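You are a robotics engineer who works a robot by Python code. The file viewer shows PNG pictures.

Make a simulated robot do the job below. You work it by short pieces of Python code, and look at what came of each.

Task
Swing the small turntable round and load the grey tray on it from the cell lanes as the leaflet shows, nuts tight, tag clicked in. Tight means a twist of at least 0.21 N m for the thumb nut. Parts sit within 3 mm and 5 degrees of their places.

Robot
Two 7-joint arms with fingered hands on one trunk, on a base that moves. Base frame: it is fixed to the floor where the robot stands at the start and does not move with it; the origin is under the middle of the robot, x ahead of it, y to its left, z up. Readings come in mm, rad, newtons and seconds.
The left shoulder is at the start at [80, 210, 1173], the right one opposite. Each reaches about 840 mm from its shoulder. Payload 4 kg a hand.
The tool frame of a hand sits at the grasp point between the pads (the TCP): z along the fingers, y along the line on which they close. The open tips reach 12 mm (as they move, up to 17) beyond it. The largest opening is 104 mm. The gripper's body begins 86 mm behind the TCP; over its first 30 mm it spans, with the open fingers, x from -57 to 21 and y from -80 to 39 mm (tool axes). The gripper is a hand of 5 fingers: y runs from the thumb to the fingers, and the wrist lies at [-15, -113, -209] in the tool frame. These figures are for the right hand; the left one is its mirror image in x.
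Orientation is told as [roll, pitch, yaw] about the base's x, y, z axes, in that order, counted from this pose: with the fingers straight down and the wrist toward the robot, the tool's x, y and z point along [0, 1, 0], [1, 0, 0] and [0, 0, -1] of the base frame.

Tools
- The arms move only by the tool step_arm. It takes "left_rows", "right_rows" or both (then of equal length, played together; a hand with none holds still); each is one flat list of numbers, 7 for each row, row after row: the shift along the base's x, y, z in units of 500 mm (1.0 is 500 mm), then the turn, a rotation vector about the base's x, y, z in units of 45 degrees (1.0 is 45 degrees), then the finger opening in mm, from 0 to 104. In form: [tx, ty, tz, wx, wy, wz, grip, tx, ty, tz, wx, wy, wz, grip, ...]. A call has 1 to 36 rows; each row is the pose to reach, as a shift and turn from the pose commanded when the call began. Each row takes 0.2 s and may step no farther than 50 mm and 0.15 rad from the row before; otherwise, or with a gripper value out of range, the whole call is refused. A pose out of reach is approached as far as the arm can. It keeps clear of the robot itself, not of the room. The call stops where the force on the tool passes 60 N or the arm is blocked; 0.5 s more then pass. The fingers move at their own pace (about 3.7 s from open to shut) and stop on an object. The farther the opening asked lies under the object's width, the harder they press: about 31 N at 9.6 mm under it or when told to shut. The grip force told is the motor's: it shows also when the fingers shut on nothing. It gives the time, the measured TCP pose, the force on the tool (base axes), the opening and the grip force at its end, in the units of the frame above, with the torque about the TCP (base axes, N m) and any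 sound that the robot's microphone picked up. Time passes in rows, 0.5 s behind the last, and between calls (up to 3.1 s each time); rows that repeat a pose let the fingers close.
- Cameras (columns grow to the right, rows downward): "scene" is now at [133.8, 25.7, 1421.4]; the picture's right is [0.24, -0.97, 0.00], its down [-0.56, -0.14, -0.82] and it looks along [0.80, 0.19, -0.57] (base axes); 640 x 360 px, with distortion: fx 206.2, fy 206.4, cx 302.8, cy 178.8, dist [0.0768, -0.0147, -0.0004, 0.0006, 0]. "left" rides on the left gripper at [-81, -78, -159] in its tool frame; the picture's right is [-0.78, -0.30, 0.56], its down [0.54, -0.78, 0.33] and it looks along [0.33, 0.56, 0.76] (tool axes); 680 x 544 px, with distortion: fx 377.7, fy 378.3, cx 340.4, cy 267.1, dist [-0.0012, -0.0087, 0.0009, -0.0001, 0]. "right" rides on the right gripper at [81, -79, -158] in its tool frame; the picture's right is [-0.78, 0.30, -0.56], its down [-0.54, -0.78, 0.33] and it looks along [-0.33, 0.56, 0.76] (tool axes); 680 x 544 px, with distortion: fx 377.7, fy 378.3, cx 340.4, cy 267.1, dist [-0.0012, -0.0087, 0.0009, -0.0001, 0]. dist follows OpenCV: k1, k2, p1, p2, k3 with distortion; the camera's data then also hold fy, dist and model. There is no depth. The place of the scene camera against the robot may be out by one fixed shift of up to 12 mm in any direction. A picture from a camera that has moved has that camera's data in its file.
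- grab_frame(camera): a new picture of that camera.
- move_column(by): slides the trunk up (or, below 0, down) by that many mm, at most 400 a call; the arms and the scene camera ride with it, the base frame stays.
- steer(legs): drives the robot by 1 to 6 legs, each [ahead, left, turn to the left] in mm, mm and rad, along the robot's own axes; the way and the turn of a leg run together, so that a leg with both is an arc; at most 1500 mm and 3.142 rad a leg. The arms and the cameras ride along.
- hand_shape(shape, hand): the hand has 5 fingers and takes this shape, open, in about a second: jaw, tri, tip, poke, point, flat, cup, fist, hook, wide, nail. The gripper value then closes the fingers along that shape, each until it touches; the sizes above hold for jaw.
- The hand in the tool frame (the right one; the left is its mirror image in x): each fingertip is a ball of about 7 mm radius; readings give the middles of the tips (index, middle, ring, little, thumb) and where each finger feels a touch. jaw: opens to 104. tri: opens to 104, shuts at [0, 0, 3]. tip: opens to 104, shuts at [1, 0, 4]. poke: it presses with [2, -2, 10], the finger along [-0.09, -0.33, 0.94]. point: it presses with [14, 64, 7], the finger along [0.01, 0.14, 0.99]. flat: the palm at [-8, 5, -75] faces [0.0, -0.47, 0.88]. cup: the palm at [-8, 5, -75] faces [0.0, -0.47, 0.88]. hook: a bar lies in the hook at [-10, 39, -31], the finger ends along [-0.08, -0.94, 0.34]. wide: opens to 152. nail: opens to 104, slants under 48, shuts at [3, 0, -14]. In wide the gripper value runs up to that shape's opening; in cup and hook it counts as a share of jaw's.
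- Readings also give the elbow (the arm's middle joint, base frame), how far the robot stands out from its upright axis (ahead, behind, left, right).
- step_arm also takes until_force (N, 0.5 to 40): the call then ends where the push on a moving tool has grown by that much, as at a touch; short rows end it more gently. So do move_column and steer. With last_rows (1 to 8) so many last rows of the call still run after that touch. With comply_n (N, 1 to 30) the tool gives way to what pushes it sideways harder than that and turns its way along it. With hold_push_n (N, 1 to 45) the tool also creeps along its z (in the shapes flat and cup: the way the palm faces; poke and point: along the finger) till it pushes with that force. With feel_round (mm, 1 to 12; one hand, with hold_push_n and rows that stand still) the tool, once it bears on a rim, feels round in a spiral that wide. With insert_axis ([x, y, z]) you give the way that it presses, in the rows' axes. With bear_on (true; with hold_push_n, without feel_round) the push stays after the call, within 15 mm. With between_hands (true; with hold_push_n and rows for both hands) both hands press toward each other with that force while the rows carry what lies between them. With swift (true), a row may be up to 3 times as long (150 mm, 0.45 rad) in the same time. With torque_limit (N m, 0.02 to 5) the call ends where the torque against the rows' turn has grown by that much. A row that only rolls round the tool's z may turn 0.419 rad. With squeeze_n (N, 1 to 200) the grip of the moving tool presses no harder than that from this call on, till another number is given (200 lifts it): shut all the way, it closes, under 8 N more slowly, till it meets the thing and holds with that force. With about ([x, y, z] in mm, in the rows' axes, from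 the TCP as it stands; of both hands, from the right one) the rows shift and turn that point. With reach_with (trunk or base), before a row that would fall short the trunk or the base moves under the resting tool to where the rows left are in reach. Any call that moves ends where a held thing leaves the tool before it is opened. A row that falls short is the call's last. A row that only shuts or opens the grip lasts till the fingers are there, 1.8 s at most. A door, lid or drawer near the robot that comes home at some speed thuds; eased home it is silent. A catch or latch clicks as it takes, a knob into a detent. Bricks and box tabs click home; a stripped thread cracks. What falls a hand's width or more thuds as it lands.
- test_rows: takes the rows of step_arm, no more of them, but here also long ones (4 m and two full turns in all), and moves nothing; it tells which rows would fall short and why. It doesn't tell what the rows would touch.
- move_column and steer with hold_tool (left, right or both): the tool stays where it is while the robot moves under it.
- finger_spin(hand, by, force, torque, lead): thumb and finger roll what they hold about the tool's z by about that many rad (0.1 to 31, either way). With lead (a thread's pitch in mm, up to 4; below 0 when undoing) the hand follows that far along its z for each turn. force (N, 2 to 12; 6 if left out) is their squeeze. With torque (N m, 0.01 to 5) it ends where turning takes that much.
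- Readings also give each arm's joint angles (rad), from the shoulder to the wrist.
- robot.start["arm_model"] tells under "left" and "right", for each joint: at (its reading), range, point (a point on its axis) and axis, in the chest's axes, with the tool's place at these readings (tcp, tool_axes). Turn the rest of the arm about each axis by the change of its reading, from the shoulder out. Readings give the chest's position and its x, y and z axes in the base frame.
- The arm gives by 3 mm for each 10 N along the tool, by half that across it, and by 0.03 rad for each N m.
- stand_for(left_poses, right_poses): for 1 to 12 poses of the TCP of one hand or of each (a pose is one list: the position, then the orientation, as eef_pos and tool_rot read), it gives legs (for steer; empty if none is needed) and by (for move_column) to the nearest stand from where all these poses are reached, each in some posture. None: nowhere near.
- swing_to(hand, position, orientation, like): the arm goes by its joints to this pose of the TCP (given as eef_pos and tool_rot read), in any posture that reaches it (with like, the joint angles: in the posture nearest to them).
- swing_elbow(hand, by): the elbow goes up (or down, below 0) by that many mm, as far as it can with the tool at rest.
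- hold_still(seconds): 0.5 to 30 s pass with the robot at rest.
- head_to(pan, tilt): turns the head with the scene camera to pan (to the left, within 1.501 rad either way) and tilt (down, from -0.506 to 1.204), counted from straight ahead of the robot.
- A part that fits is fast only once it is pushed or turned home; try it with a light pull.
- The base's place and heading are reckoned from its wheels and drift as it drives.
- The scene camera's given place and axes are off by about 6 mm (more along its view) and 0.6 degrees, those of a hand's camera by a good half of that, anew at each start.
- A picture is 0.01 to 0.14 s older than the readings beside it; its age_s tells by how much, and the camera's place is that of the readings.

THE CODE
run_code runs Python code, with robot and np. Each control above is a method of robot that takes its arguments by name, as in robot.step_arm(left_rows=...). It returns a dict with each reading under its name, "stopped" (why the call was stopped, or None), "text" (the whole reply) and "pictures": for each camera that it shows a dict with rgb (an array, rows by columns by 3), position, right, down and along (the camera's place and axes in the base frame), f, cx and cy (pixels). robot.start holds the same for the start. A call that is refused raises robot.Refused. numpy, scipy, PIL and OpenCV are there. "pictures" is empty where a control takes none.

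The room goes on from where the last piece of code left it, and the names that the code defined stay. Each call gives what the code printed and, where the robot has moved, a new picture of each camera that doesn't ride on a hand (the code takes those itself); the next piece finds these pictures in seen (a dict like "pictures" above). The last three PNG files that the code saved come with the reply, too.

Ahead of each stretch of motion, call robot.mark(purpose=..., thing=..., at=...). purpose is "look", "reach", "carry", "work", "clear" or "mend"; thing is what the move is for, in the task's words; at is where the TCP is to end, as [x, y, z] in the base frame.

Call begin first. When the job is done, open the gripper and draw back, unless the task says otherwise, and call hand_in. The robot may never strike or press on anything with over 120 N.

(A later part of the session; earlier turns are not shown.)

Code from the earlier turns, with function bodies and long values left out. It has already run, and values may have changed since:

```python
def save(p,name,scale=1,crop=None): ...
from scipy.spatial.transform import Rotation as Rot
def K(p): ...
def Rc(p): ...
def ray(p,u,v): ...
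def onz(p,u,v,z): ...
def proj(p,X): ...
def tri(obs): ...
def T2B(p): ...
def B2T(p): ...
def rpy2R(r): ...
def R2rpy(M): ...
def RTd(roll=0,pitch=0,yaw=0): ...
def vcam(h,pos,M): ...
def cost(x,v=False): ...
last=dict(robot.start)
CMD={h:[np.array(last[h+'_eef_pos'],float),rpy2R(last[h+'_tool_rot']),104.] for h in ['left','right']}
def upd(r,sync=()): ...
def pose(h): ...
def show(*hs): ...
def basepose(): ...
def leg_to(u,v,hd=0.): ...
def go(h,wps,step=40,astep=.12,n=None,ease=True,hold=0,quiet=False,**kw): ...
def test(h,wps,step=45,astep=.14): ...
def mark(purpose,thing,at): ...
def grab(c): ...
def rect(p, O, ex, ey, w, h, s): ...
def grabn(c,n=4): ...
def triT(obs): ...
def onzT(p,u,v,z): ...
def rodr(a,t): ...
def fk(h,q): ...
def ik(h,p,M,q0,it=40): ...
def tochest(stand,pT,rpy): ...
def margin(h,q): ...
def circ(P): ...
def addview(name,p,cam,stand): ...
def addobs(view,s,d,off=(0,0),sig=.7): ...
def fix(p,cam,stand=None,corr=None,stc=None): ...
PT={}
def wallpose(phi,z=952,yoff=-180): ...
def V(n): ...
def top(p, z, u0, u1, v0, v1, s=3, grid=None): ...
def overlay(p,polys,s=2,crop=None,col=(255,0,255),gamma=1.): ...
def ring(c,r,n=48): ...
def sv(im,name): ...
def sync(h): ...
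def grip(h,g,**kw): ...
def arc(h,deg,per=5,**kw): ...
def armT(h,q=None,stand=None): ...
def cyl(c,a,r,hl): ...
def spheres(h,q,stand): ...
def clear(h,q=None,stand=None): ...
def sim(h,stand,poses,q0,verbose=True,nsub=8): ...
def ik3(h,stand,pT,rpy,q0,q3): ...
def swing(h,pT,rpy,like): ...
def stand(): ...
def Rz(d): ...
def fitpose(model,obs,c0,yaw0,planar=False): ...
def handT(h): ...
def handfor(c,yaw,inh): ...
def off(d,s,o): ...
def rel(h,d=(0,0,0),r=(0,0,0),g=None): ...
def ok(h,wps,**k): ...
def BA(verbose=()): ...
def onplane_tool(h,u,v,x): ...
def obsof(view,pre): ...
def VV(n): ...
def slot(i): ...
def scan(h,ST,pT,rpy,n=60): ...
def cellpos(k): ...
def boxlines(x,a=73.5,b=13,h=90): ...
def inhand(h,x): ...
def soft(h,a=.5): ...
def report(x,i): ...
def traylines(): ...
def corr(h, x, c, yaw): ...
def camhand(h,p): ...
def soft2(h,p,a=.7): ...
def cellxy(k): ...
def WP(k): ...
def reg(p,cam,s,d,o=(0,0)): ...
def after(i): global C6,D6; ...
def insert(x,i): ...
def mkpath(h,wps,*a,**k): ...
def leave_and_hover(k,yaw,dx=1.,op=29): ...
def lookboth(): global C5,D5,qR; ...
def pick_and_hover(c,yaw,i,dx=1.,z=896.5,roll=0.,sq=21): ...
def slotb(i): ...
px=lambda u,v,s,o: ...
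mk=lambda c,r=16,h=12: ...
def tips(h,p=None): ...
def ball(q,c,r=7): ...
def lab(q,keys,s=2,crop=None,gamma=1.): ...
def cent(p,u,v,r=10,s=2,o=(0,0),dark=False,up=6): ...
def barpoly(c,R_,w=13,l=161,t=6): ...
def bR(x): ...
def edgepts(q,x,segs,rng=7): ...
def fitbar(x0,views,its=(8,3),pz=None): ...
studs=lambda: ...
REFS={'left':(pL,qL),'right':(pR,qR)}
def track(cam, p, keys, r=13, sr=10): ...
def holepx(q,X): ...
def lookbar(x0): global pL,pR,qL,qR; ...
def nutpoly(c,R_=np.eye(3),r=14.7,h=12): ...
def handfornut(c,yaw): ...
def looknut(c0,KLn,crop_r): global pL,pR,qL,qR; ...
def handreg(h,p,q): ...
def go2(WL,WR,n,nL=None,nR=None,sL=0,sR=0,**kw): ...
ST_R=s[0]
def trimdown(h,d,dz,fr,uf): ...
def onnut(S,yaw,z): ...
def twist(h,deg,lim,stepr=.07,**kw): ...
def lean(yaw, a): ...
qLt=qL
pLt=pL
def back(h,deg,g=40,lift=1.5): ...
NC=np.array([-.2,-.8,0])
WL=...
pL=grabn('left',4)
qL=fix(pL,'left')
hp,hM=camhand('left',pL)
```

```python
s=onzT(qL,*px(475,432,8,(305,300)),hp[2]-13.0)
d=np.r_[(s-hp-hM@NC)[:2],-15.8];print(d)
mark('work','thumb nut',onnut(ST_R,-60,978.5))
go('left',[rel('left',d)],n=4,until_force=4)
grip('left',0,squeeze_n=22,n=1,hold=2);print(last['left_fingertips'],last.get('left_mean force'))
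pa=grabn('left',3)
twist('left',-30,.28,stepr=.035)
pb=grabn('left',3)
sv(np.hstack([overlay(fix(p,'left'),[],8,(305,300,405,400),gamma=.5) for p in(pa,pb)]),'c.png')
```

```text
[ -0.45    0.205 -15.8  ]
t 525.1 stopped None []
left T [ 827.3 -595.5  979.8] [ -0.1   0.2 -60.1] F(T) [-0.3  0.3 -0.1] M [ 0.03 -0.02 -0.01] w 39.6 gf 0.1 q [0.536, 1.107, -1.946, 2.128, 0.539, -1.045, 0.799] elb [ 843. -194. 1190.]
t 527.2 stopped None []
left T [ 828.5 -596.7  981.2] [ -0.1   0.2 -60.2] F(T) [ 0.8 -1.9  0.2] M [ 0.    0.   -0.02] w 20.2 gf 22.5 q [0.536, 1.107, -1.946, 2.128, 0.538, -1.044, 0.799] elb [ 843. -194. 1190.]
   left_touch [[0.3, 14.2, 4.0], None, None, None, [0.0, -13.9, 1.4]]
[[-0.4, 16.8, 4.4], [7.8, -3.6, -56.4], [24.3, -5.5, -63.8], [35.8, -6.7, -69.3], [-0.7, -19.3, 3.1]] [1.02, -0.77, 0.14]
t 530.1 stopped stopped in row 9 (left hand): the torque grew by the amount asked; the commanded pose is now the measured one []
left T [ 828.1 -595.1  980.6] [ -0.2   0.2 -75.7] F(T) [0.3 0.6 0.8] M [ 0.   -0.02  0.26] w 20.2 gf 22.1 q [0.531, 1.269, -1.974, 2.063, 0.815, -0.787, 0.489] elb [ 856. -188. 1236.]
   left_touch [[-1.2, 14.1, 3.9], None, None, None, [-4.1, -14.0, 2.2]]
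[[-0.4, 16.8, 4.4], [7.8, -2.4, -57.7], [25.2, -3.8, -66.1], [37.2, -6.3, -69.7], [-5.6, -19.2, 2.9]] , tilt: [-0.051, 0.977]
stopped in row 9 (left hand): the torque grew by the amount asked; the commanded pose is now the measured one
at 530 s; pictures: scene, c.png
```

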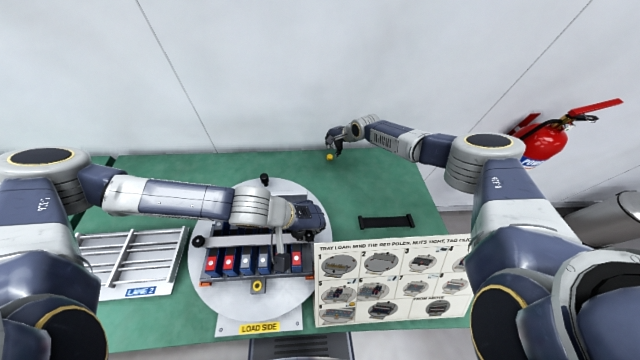

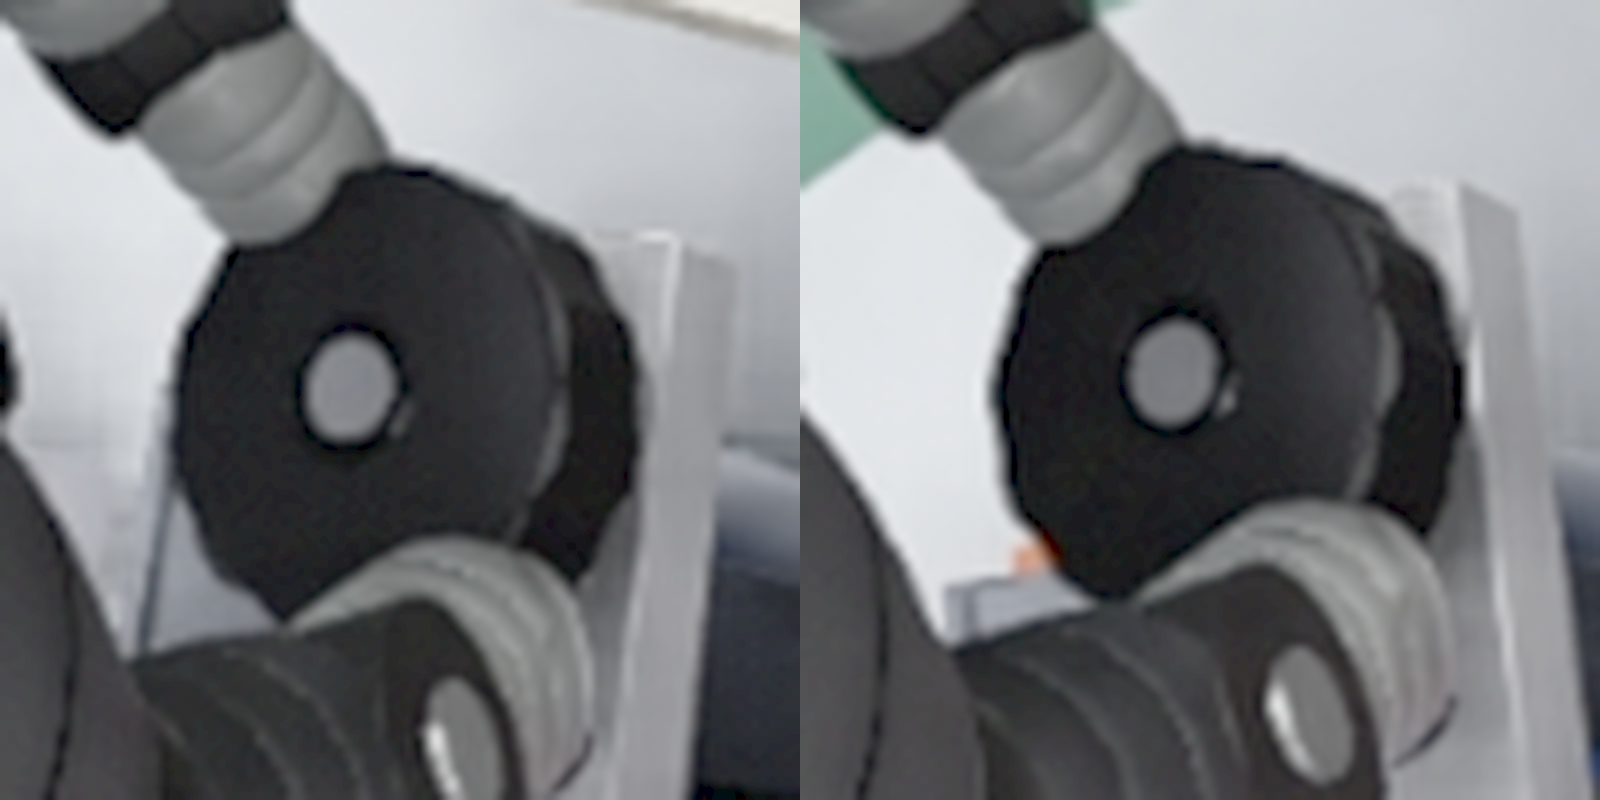

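```python
mark('clear','thumb nut',(840,-165,1000))
grip('left',38,n=1,hold=2)
pL=grabn('left',2);soft2('left',pL)
WL=[((830,-590,1006),(0,0,-76),40),((850,-400,1022),(0,0,-80),40),((845,-165,1000),(0,0,-88),40)]
sim('left',stand(),WL,last['left_joint angles']);ok('left',WL)
go('left',WL,step=36)
pL=grabn('left',4);qL=fix(pL,'left');pR=grabn('right',4);qR=fix(pR,'right')
sv(lab(qL,['Tsock','tag','TstL','TstR']),'a.png')
qt=fix(pLt,'left')
sv(np.hstack([overlay(qR,[],10,(255,290,335,370),gamma=.8),overlay(qt,[],20,(192,154,232,194),gamma=.8)]),'b.png')
```

```text
t 531.9 stopped None []
left T [ 828.6 -595.3  980.3] [ -0.1   0.2 -76.1] F(T) [ 0.9 -0.4 -0.4] M [0.01 0.01 0.02] w 38.6 gf 0.1 q [0.529, 1.274, -1.976, 2.059, 0.826, -0.78, 0.478] elb [ 858. -187. 1240.]
offset [ 1.  -0.2 -1.2] [ 0.1 -0.1 -0.4]
[ 830 -590 1006] [  0   0 -76] err 0.000 m 0.46 [ 0.55  1.34 -1.93  2.11  0.92 -0.79  0.46] elb [ 860. -182. 1261.] wr [ 817. -476. 1215.] (30, 'hand')
[ 850 -400 1022] [  0   0 -80] err 0.000 m 0.43 [ 1.27  1.66 -2.05  2.14  1.9  -0.6  -0.84] elb [ 693.  -59. 1357.] wr [ 845. -286. 1231.] (35, 'hand')
[ 845 -165 1000] [  0   0 -88] err 0.000 m 0.20 [ 1.67  1.54 -1.95  1.56  2.22 -1.29 -1.83] elb [ 576.  -49. 1319.] wr [ 856.  -51. 1209.] (200, 'hand')
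t 535.7 stopped None []
left T [ 845.  -165.1  999. ] [  0.2  -0.1 -88.1] F(T) [ 0.   0.1 -0.1] M [-0.01  0.02  0.02] w 39.4 gf 0.0 q [1.686, 1.508, -1.911, 1.581, 2.175, -1.312, -1.803] elb [ 566.  -49. 1308.]
at 536 s; pictures: scene, a.png, b.png
```

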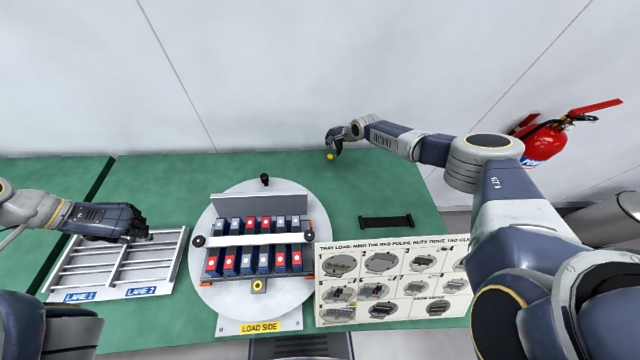

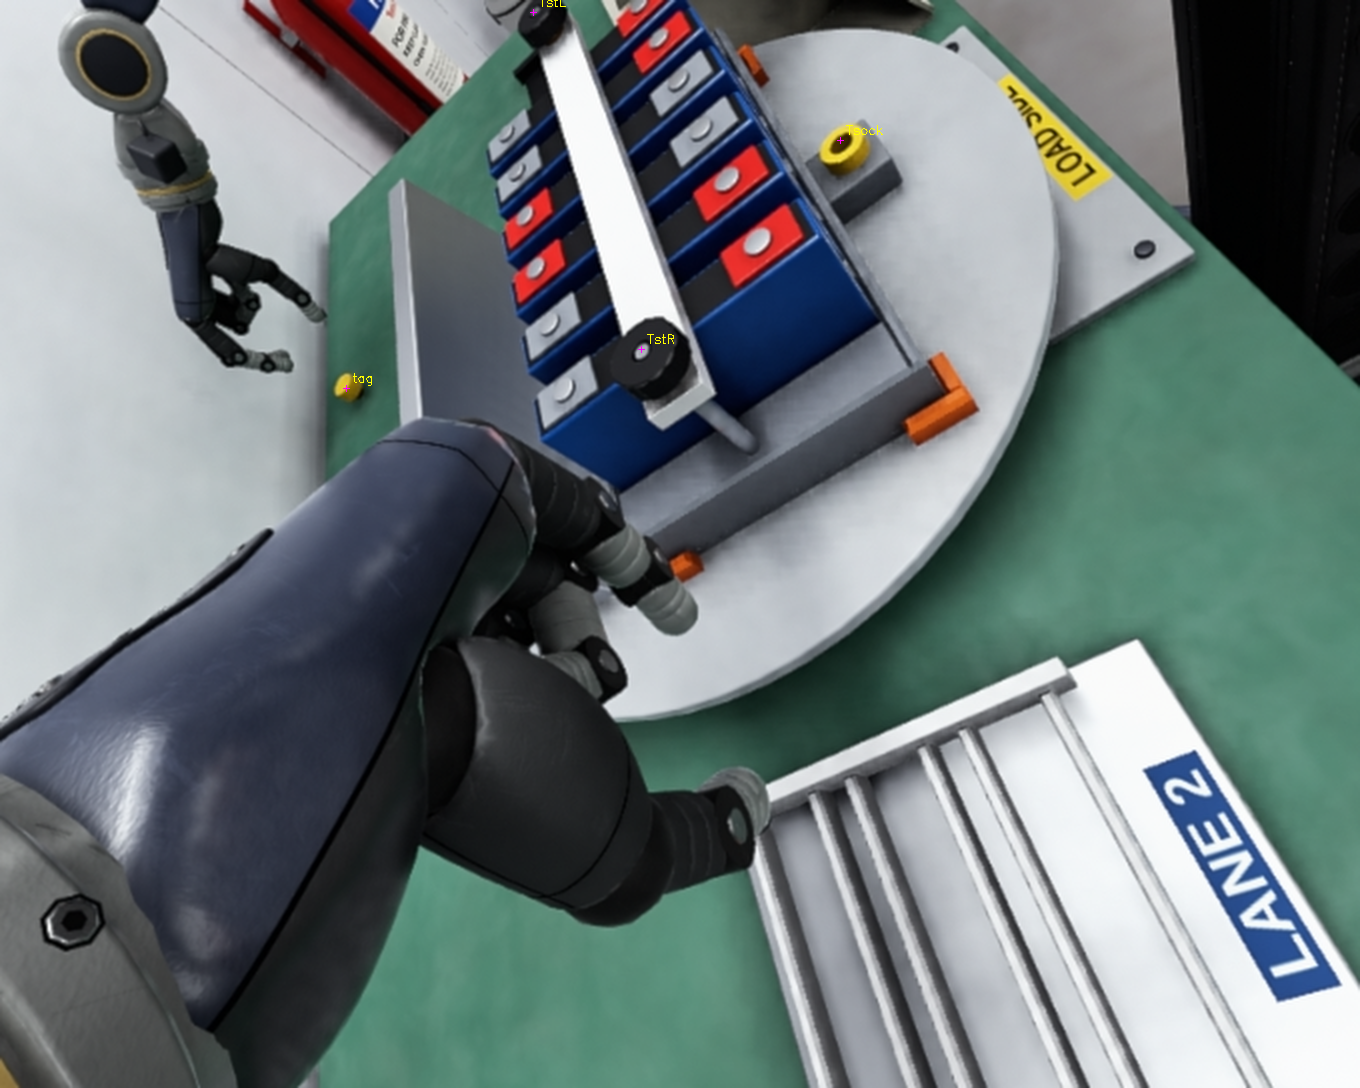

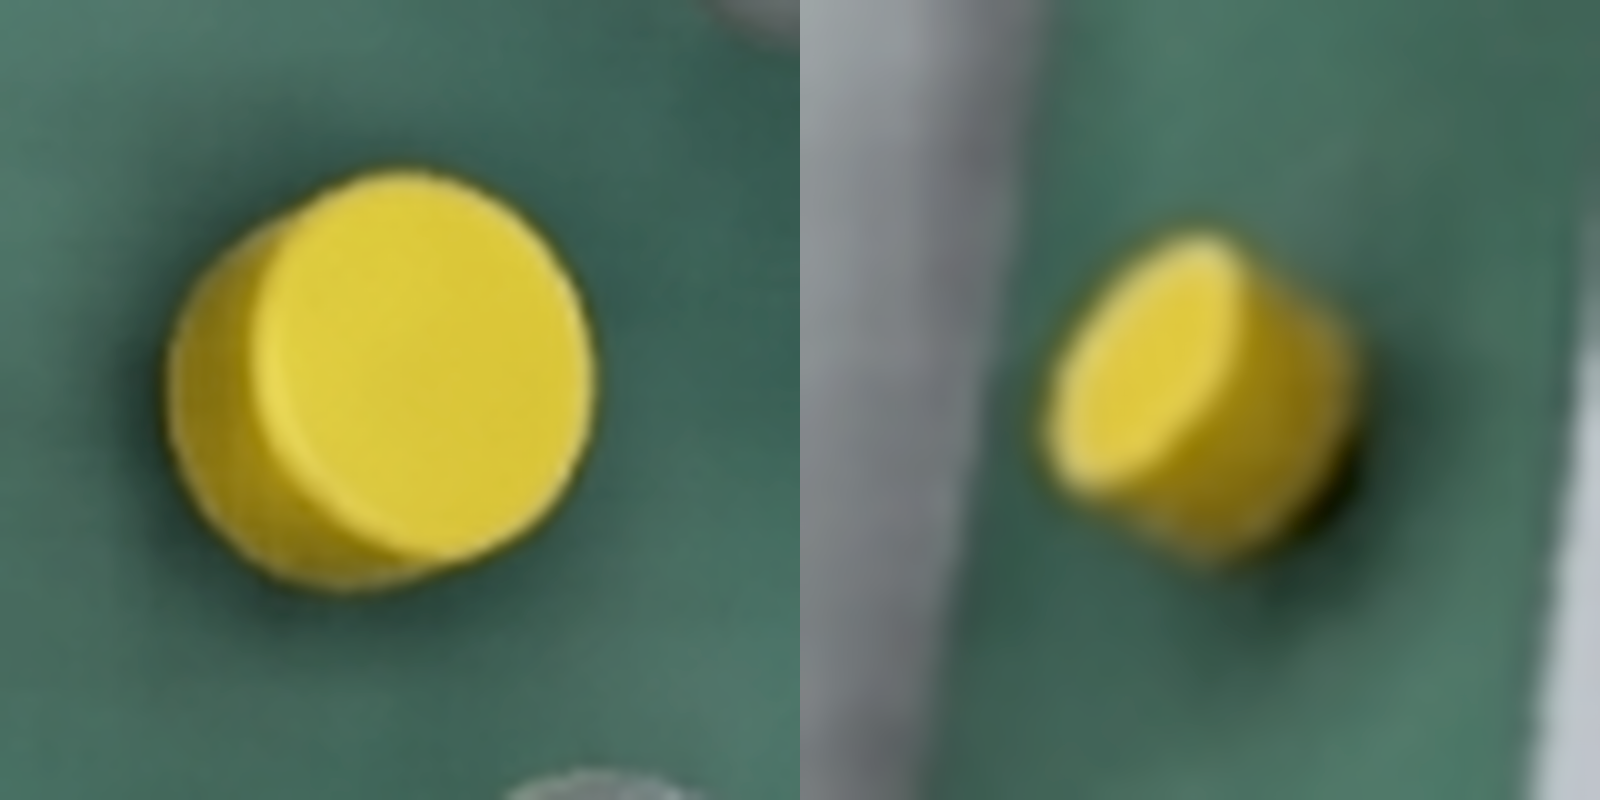

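```python
t=triT([(qR,*px(423,366,10,(255,290))),(qLt,*px(345,362,20,(192,154)))]);print(t);TG=onzT(qR,*px(423,366,10,(255,290)),t[0][2]);print(TG)
def tagpoly(c,R_=np.eye(3),r=13,h=14,pl=22): return [c+ring([0,0,z],rr)@R_.T for z,rr in((0,r),(-h,r),(-pl,5.5))]
sv(np.hstack([overlay(qR,tagpoly(TG),10,(255,290,335,370),gamma=.8),overlay(qLt,tagpoly(TG),20,(192,154,232,194),gamma=.5)]),'b.png')
for y in (20,10,0,-8):
    print(y);test('right',[((TG[0],TG[1],850),(0,0,y),40),((TG[0],TG[1],TG[2]-3),(0,0,y),40)])
```

```text
(array([1228.4, -731.6,  823.3]), [0.9, 0.9])
[1227.6 -732.1  823.3]
20
3 every row is in reach
right fingertips at the last pose, as now bent (base frame): [[1406.0, -318.0, 817.0], [1415.0, -331.0, 817.0], [1399.0, -365.0, 876.0], [1404.0, -374.0, 883.0], [1368.0, -358.0, 818.0]]
10
3 every row is in reach
right fingertips at the last pose, as now bent (base frame): [[1409.0, -322.0, 817.0], [1417.0, -336.0, 817.0], [1394.0, -366.0, 876.0], [1398.0, -377.0, 883.0], [1365.0, -354.0, 818.0]]
0
5 every row is in reach
right fingertips at the last pose, as now bent (base frame): [[1412.0, -325.0, 817.0], [1417.0, -341.0, 817.0], [1390.0, -367.0, 876.0], [1392.0, -378.0, 883.0], [1363.0, -350.0, 818.0]]
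-8
6 every row is in reach
right fingertips at the last pose, as now bent (base frame): [[1414.0, -329.0, 817.0], [1417.0, -345.0, 817.0], [1386.0, -367.0, 876.0], [1387.0, -378.0, 883.0], [1362.0, -346.0, 818.0]]
at 536 s; pictures: scene, b.png
```

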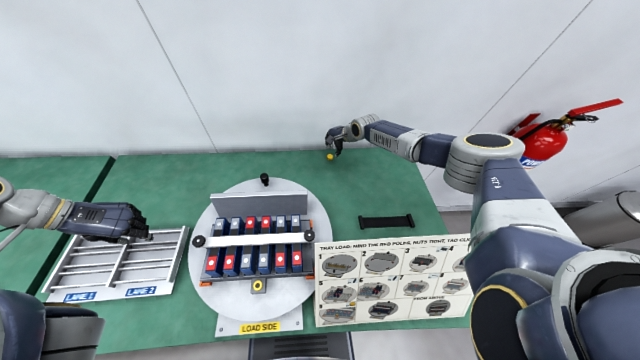

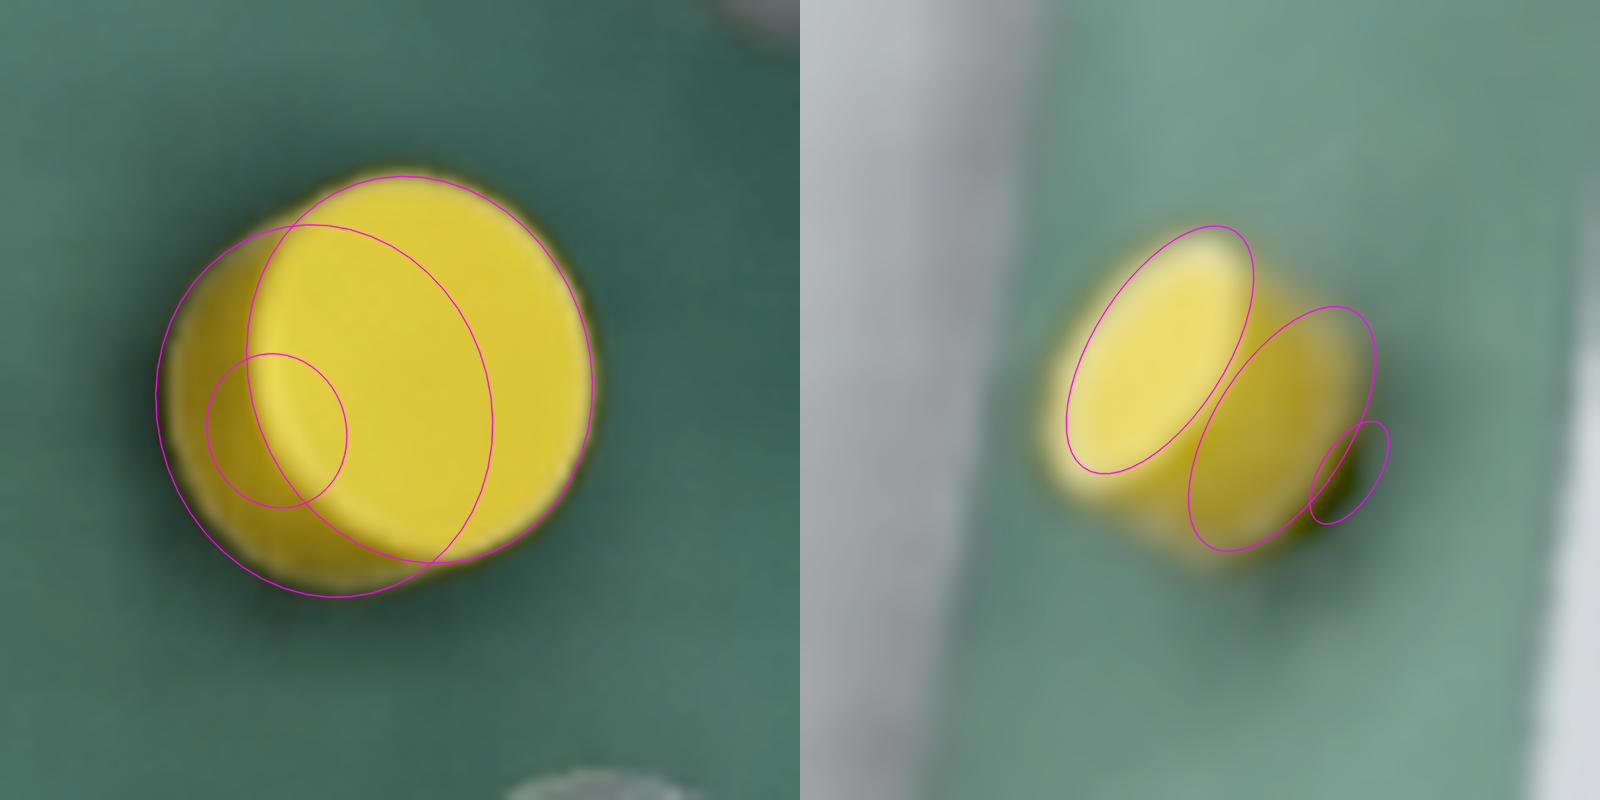

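```python
mark('reach','tag',(TG[0],TG[1],821))
r=robot.hand_shape(shape='tip',hand='right');upd(r);CMD['right'][2]=104
W=[((TG[0]-3,TG[1],856),(0,0,12),48),((TG[0],TG[1],842),(0,0,10),40)];ok('right',W)
go('right',W,n=11);print(clear('right'),last['right_fingertips'],stand())
pR=grabn('right',4);qR=fix(pR,'right');hp,hM=camhand('right',pR);print(hp);tp=tips('right',pR)
sv(overlay(qR,tagpoly(TG)+[ball(qR,tp[0]),ball(qR,tp[4])],6,(240,250,410,420),gamma=.8),'a.png')
```

```text
t 539.5 stopped None []
right T [1228.6 -732.9  842.8] [-0.2  0.5 10.2] F(T) [0.8 0.1 0.1] M [ 0.02 -0.02  0.01] w 39.8 gf 0.2 q [0.202, 1.134, -1.806, 0.405, 1.538, -0.44, 0.091] elb [ 867. -842. 1199.]
(84, 'elbow') [[-0.6, 25.8, 3.7], [-8.3, -4.0, -47.9], [-24.9, -6.7, -56.0], [-35.8, -7.5, -62.4], [0.6, -27.8, 3.2]] (np.float64(529.8439048250352), np.float64(-551.4857868438759), np.float64(1319.8), np.float64(-1.472843751954691))
[1228.737 -732.108  843.327]
at 539 s; pictures: scene, a.png
```

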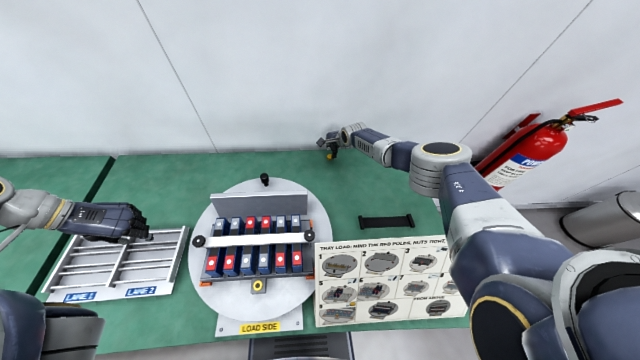

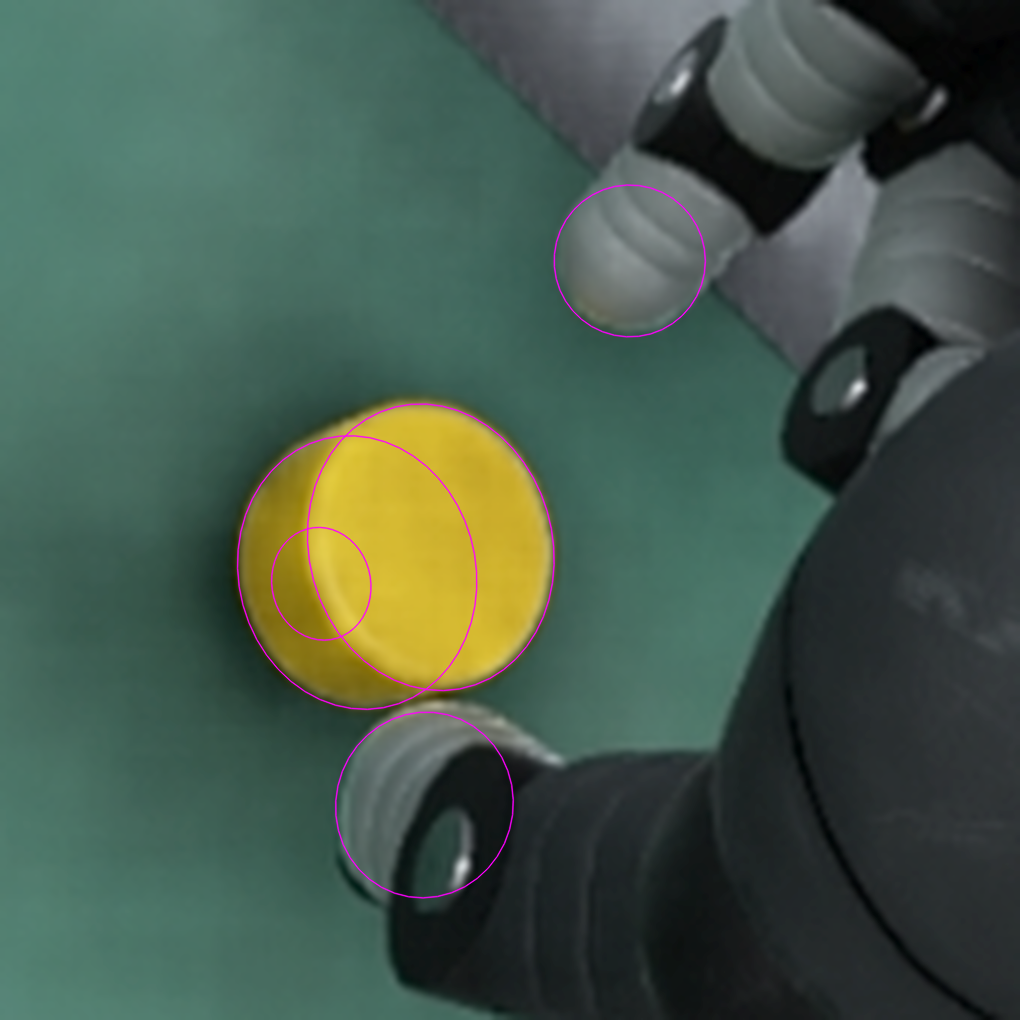

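```python
go('right',[rel('right',(-.2,.2,821.2-843.1),(0,-.3,0))],n=5,until_force=3);print(clear('right'),stand())
pR=grabn('right',4);qR=fix(pR,'right');hp,hM=camhand('right',pR);print(hp,hM.T@(TG-hp));tp=tips('right',pR)
sv(overlay(qR,tagpoly(TG)+[ball(qR,tp[0]),ball(qR,tp[4])],6,(240,250,410,420),gamma=.8),'a.png')
```

```text
t 541.0 stopped None []
right T [1229.1 -732.7  821.1] [-0.4  0.1 10.2] F(T) [-0.4 -0.2  0.4] M [0.07 0.03 0.03] w 41.8 gf 0.1 q [0.131, 1.075, -1.716, 0.265, 1.607, -0.41, -0.065] elb [ 863. -826. 1180.]
(68, 'elbow') (np.float64(529.7482743494389), np.float64(-551.4565496734036), np.float64(1319.8), np.float64(-1.472843751954691))
[1230.162 -732.136  820.91 ] [ 0.477 -2.521 -2.386]
at 541 s; pictures: scene, a.png
```

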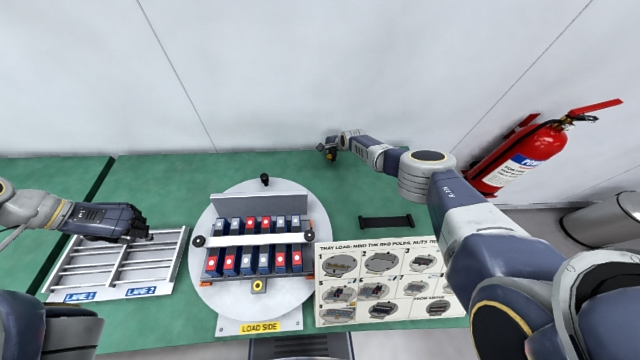

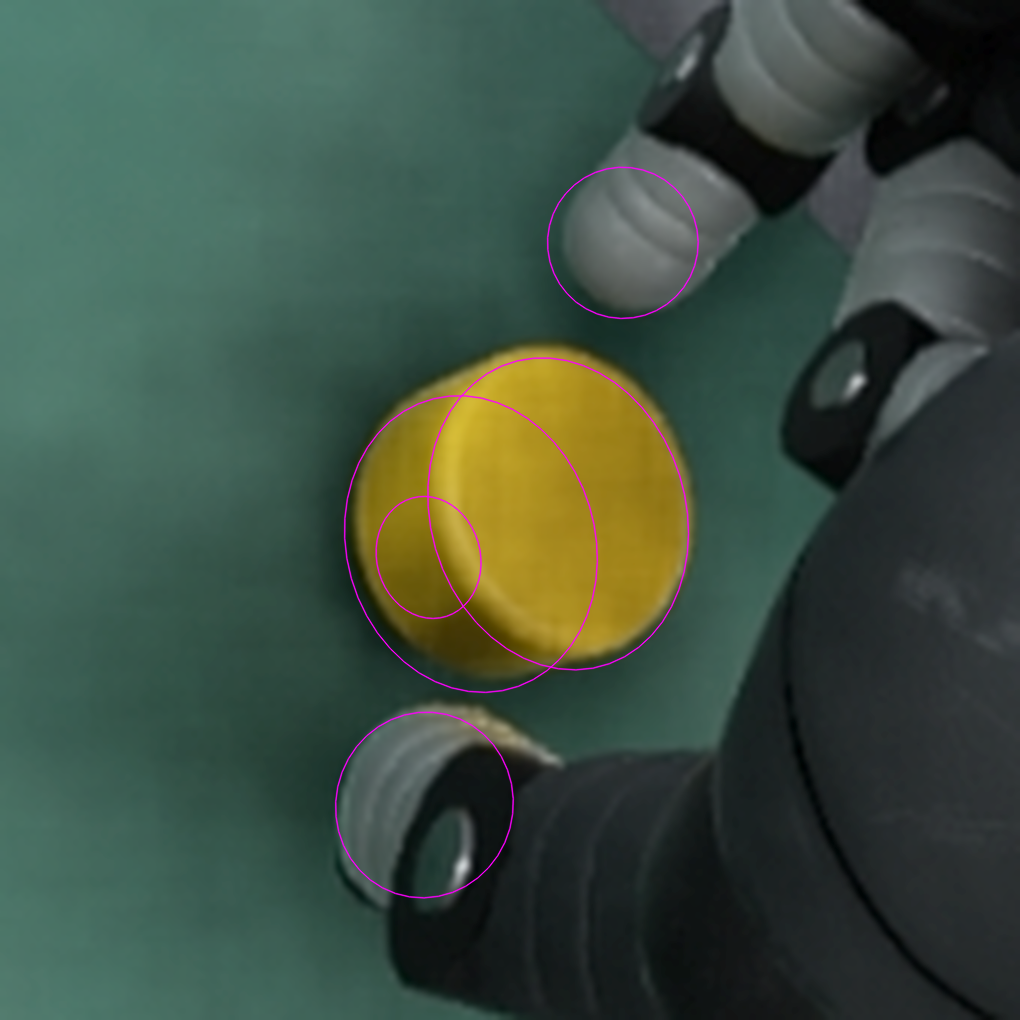

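```python
go('right',[rel('right',(-.7,0,0),g=0)],n=1,hold=5,squeeze_n=16);print(last['right_fingertips'],last.get('right_mean force'))
pR=grabn('right',4);q=dict(qR);q['rgb']=pR['rgb']
sv(overlay(q,tagpoly(TG+[1.7,0,0]),6,(240,250,410,420),gamma=.8),'a.png')
SK=PT['Tsock'].copy()
W=[((1226,-732,860),(0,0,12),None),((1140,-700,1000),(0,0,62),None),((950,-590,1020),(0,0,150),None),((800,-478,1005),(0,0,215),None),((712,-452,985),(0,0,255),None),((715,-447,935),(0,0,268.5),None),((729,-447,900),(0,0,268.5),None)]
sim('right',stand(),W,last['right_joint angles']);test('right',W)
```

```text
t 543.4 stopped None []
right T [1229.1 -731.2  819.9] [-0.2  0.1 10.2] F(T) [0.3 0.4 0.1] M [-0.03 -0.02  0.01] w 23.6 gf 16.3 q [0.134, 1.075, -1.724, 0.278, 1.597, -0.407, -0.047] elb [ 862. -823. 1182.]
   right_touch [[0.4, 13.6, 2.7], None, None, None, [1.3, -11.8, 3.3]]
[[0.0, 17.8, 2.7], [-7.6, -2.6, -58.9], [-25.3, -6.4, -65.6], [-36.6, -5.8, -70.1], [-0.2, -16.0, 1.9]] [-0.17, -0.02, -0.32]
[1226 -732  860] [ 0  0 12] err 0.001 m 0.46 [ 0.25  1.16 -1.82  0.49  1.5  -0.46  0.11] elb [ 865. -859. 1205.] wr [1118. -770. 1069.] (71, 'elbow')
[1140 -700 1000] [ 0  0 62] err 0.000 m 0.84 [ 0.57  1.32 -1.58  0.98  1.85 -0.95 -0.86] elb [ 835. -943. 1247.] wr [1100. -807. 1209.] (94, 'elbow')
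[ 950 -590 1020] [  0   0 150] err 0.000 m 0.40 [ 0.29  1.34 -1.57  1.17  1.99 -1.61 -1.77] elb [ 876. -874. 1251.] wr [1056. -634. 1229.] (112, 'elbow')
[ 800 -478 1005] [  0   0 215] err 0.000 m 0.19 [-0.32  1.35 -1.65  1.21  1.9  -1.82 -2.2 ] elb [ 890. -698. 1256.] wr [ 884. -401. 1214.] (72, 'hand')
[ 712 -452  985] [  0   0 255] err 0.001 m 0.13 [-0.66  1.34 -1.73  1.26  1.78 -1.88 -2.49] elb [ 851. -606. 1255.] wr [ 727. -339. 1194.] (89, 'hand')
[ 715 -447  935] [  0.   0. 268.] err 0.000 m 0.18 [-0.75  1.28 -1.82  1.18  1.65 -1.83 -2.72] elb [ 833. -587. 1240.] wr [ 703. -333. 1144.] (110, 'elbow')
[ 729 -447  900] [  0.   0. 268.] err 0.000 m 0.20 [-0.76  1.23 -1.86  1.09  1.61 -1.77 -2.8 ] elb [ 828. -588. 1225.] wr [ 717. -333. 1109.] (95, 'elbow')
35 every row is in reach
right fingertips at the last pose, as now bent (base frame): [[834.0, -232.0, 898.0], [820.0, -214.0, 959.0], [803.0, -215.0, 966.0], [792.0, -219.0, 971.0], [824.0, -199.0, 899.0]]
at 543 s; pictures: scene, a.png
```

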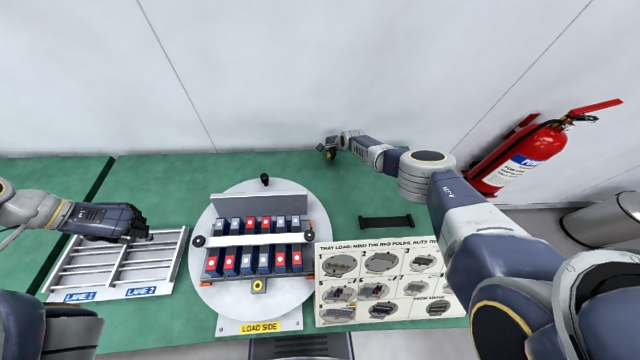

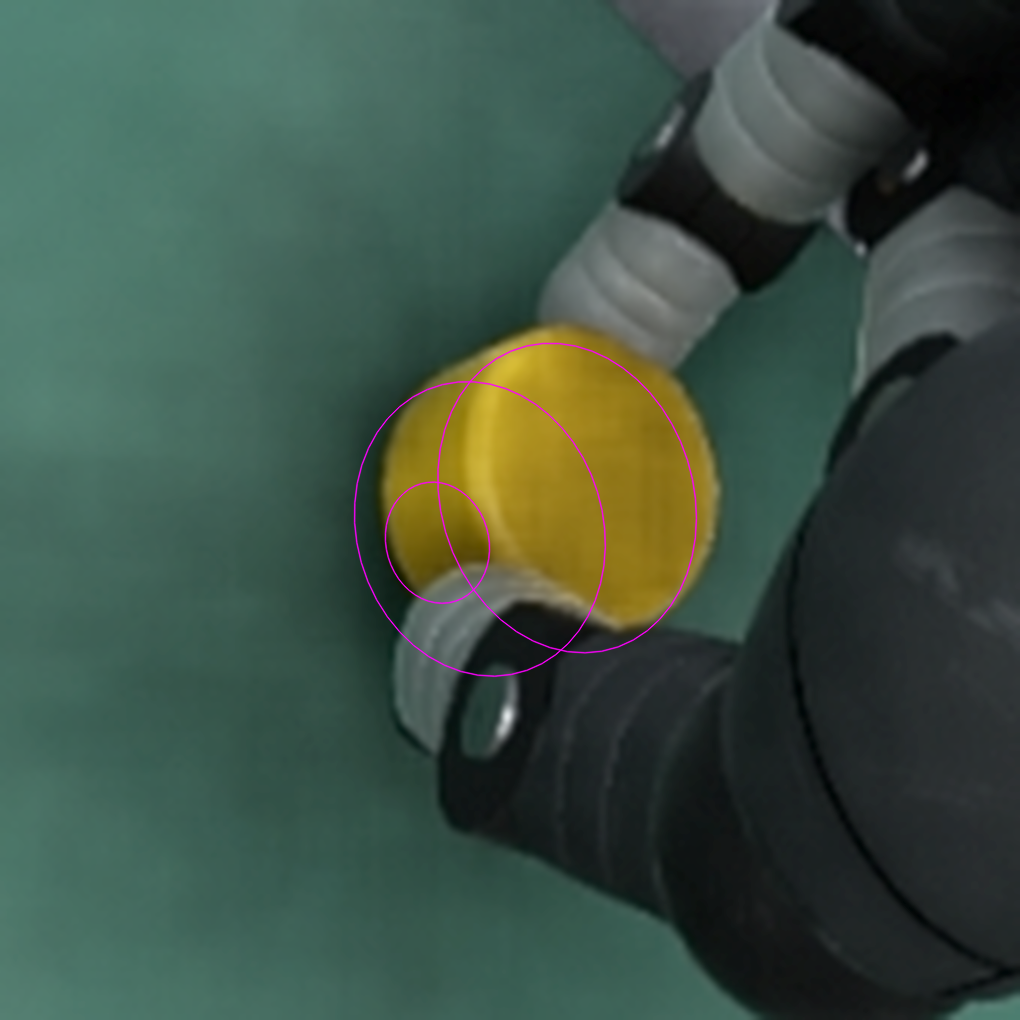

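```python
W=[((1226,-732,860),(0,0,12),None),((1140,-700,1000),(0,0,62),None),((950,-590,1022),(0,0,150),None),((800,-478,1010),(0,0,215),None),((716,-452,990),(0,0,255),None),((716,-447,930),(0,0,268.5),None)]
mark('carry','tag',(SK[0],SK[1],900))
rows,_=mkpath('right',W,40,.12,36,True);rv=Rot.from_rotvec(rows[:,3:6]*np.pi/4);print(max((rv[i+1]*rv[i].inv()).magnitude() for i in range(35)))
ok('right',W[:3]);go('right',W[:3],n=21)
ok('right',W[3:]);go('right',W[3:],n=19);print(clear('right'),last['right_fingertips'])
pR=grabn('right',4);qR=fix(pR,'right');pL=grabn('left',4);qL=fix(pL,'left');hp,hM=camhand('right',pR);print(hp)
kk=['c%dp'%i for i in range(1,7)]+['Tsock']
sv(lab(qR,kk),'a.png');sv(lab(qL,kk,6,(300,0,520,150)),'b.png')
```

```text
0.13132823791092532
t 548.1 stopped None []
right T [ 949.6 -589.8 1024.3] [  0.2   0.1 150.2] F(T) [ 0.2  0.  -0.4] M [ 0.03 -0.02 -0.03] w 23.6 gf 16.0 q [0.293, 1.358, -1.576, 1.18, 2.005, -1.609, -1.765] elb [ 875. -873. 1256.]
   right_touch [[0.2, 13.6, 3.3], None, None, None, [-0.2, -11.1, 2.3]]
t 552.2 stopped None []
right T [ 716.1 -445.5  932. ] [ -0.1   0.2 -91. ] F(T) [ 0.7 -0.   0. ] M [-0.04  0.02  0.03] w 23.6 gf 15.8 q [-0.752, 1.307, -1.869, 1.189, 1.684, -1.789, -2.731] elb [ 832. -584. 1247.]
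   right_touch [[-0.2, 14.5, 2.6], None, None, None, [-0.2, -11.1, 3.4]]
(113, 'hand') [[0.0, 17.8, 2.7], [-7.6, -2.6, -58.9], [-25.9, -3.9, -66.4], [-36.6, -5.8, -70.1], [-0.2, -16.0, 1.9]]
[ 717.15  -446.117  929.924]
at 552 s; pictures: scene, a.png, b.png
```

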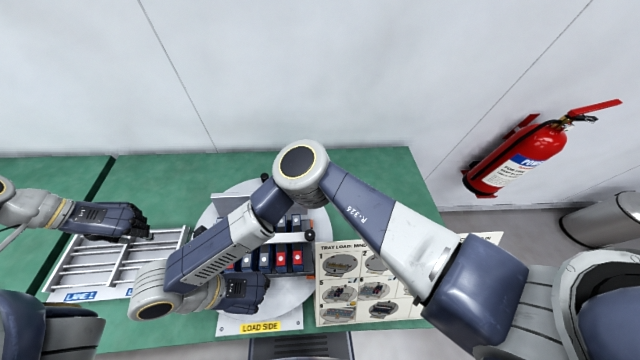

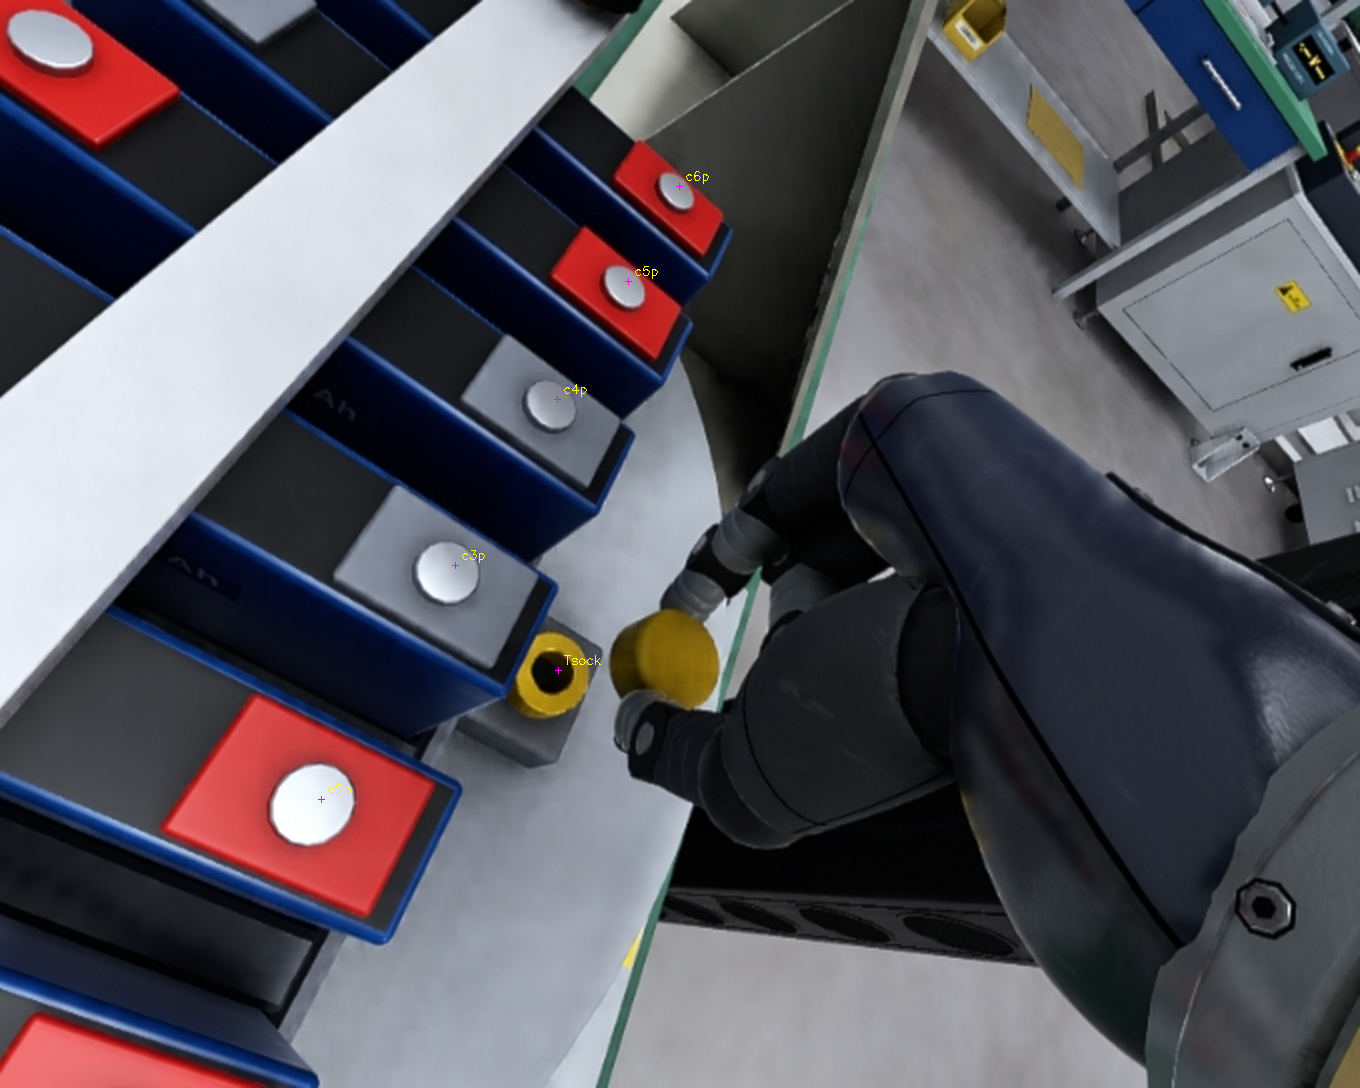

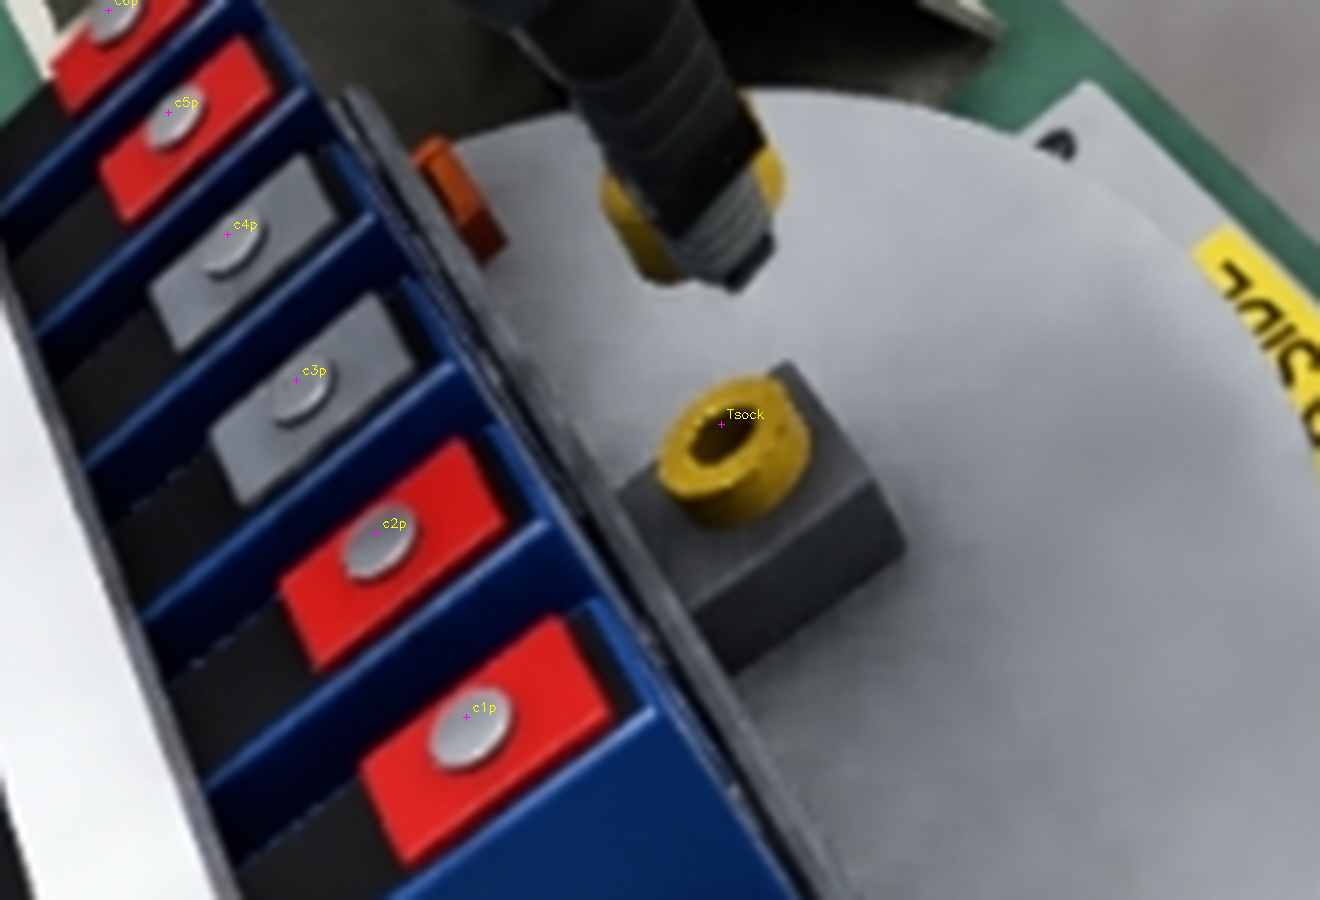

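```python
dR=dict(c6p=(677,189),c5p=(625,286),c4p=(551,404),c3p=(447,572),c2p=(312,804),c4g=(51,39),Tsock=(553,671))
dL=dict(c1p=(471,726),c2p=(379,540),c3p=(301,388),c4p=(233,240),c5p=(175,116),Tsock=(725,435),scR=(1056,146))
qR=reg(pR,'right',2,dR);qL=reg(pL,'left',6,dL,(300,0));REFS['right']=(pR,qR);REFS['left']=(pL,qL)
SK=triT([(qR,*px(553,671,2,(0,0))),(qL,*px(725,435,6,(300,0))),(qLt,*px(1067,326,2,(0,0)))]);print(SK,PT['Tsock']);SK=SK[0]
hp,hM=handreg('right',pR,qR);print(hp,np.degrees(R2rpy(hM)))
c=onzT(qR,*px(593,476,6,(240,250)),hp[2]+3);print(c,hM.T@(c-hp))
P_=tagpoly(c,pl=20.5)+[ring(SK,12),ring(SK,6.2)]
sv(np.hstack([overlay(qR,P_,8,(245,285,370,375),gamma=.7),overlay(qL,P_,8,(385,5,455,95),gamma=.7)]),'a.png')
sv(np.hstack([overlay(qR,[],8,(245,285,370,375),gamma=.7),overlay(qL,[],8,(385,5,455,95),gamma=.7)]),'b.png')
```

```text
reg right [ 1.8 -1.3 -0.4 -1.2 -2.8 -3.3] 0.75
reg left [-0.2 -1.2 -0.2 -0.5 -1.5 -0.7] 0.62
(array([ 729.5, -447.4,  887.8]), [0.3, 0.2, 0.2]) [ 729.166 -446.77   888.959]
[ 716.789 -447.068  931.357] [ -0.123   0.461 -90.904]
[ 715.9 -448.4  934.4] [-0.874  1.321 -3.052]
at 552 s; pictures: a.png, b.png
```

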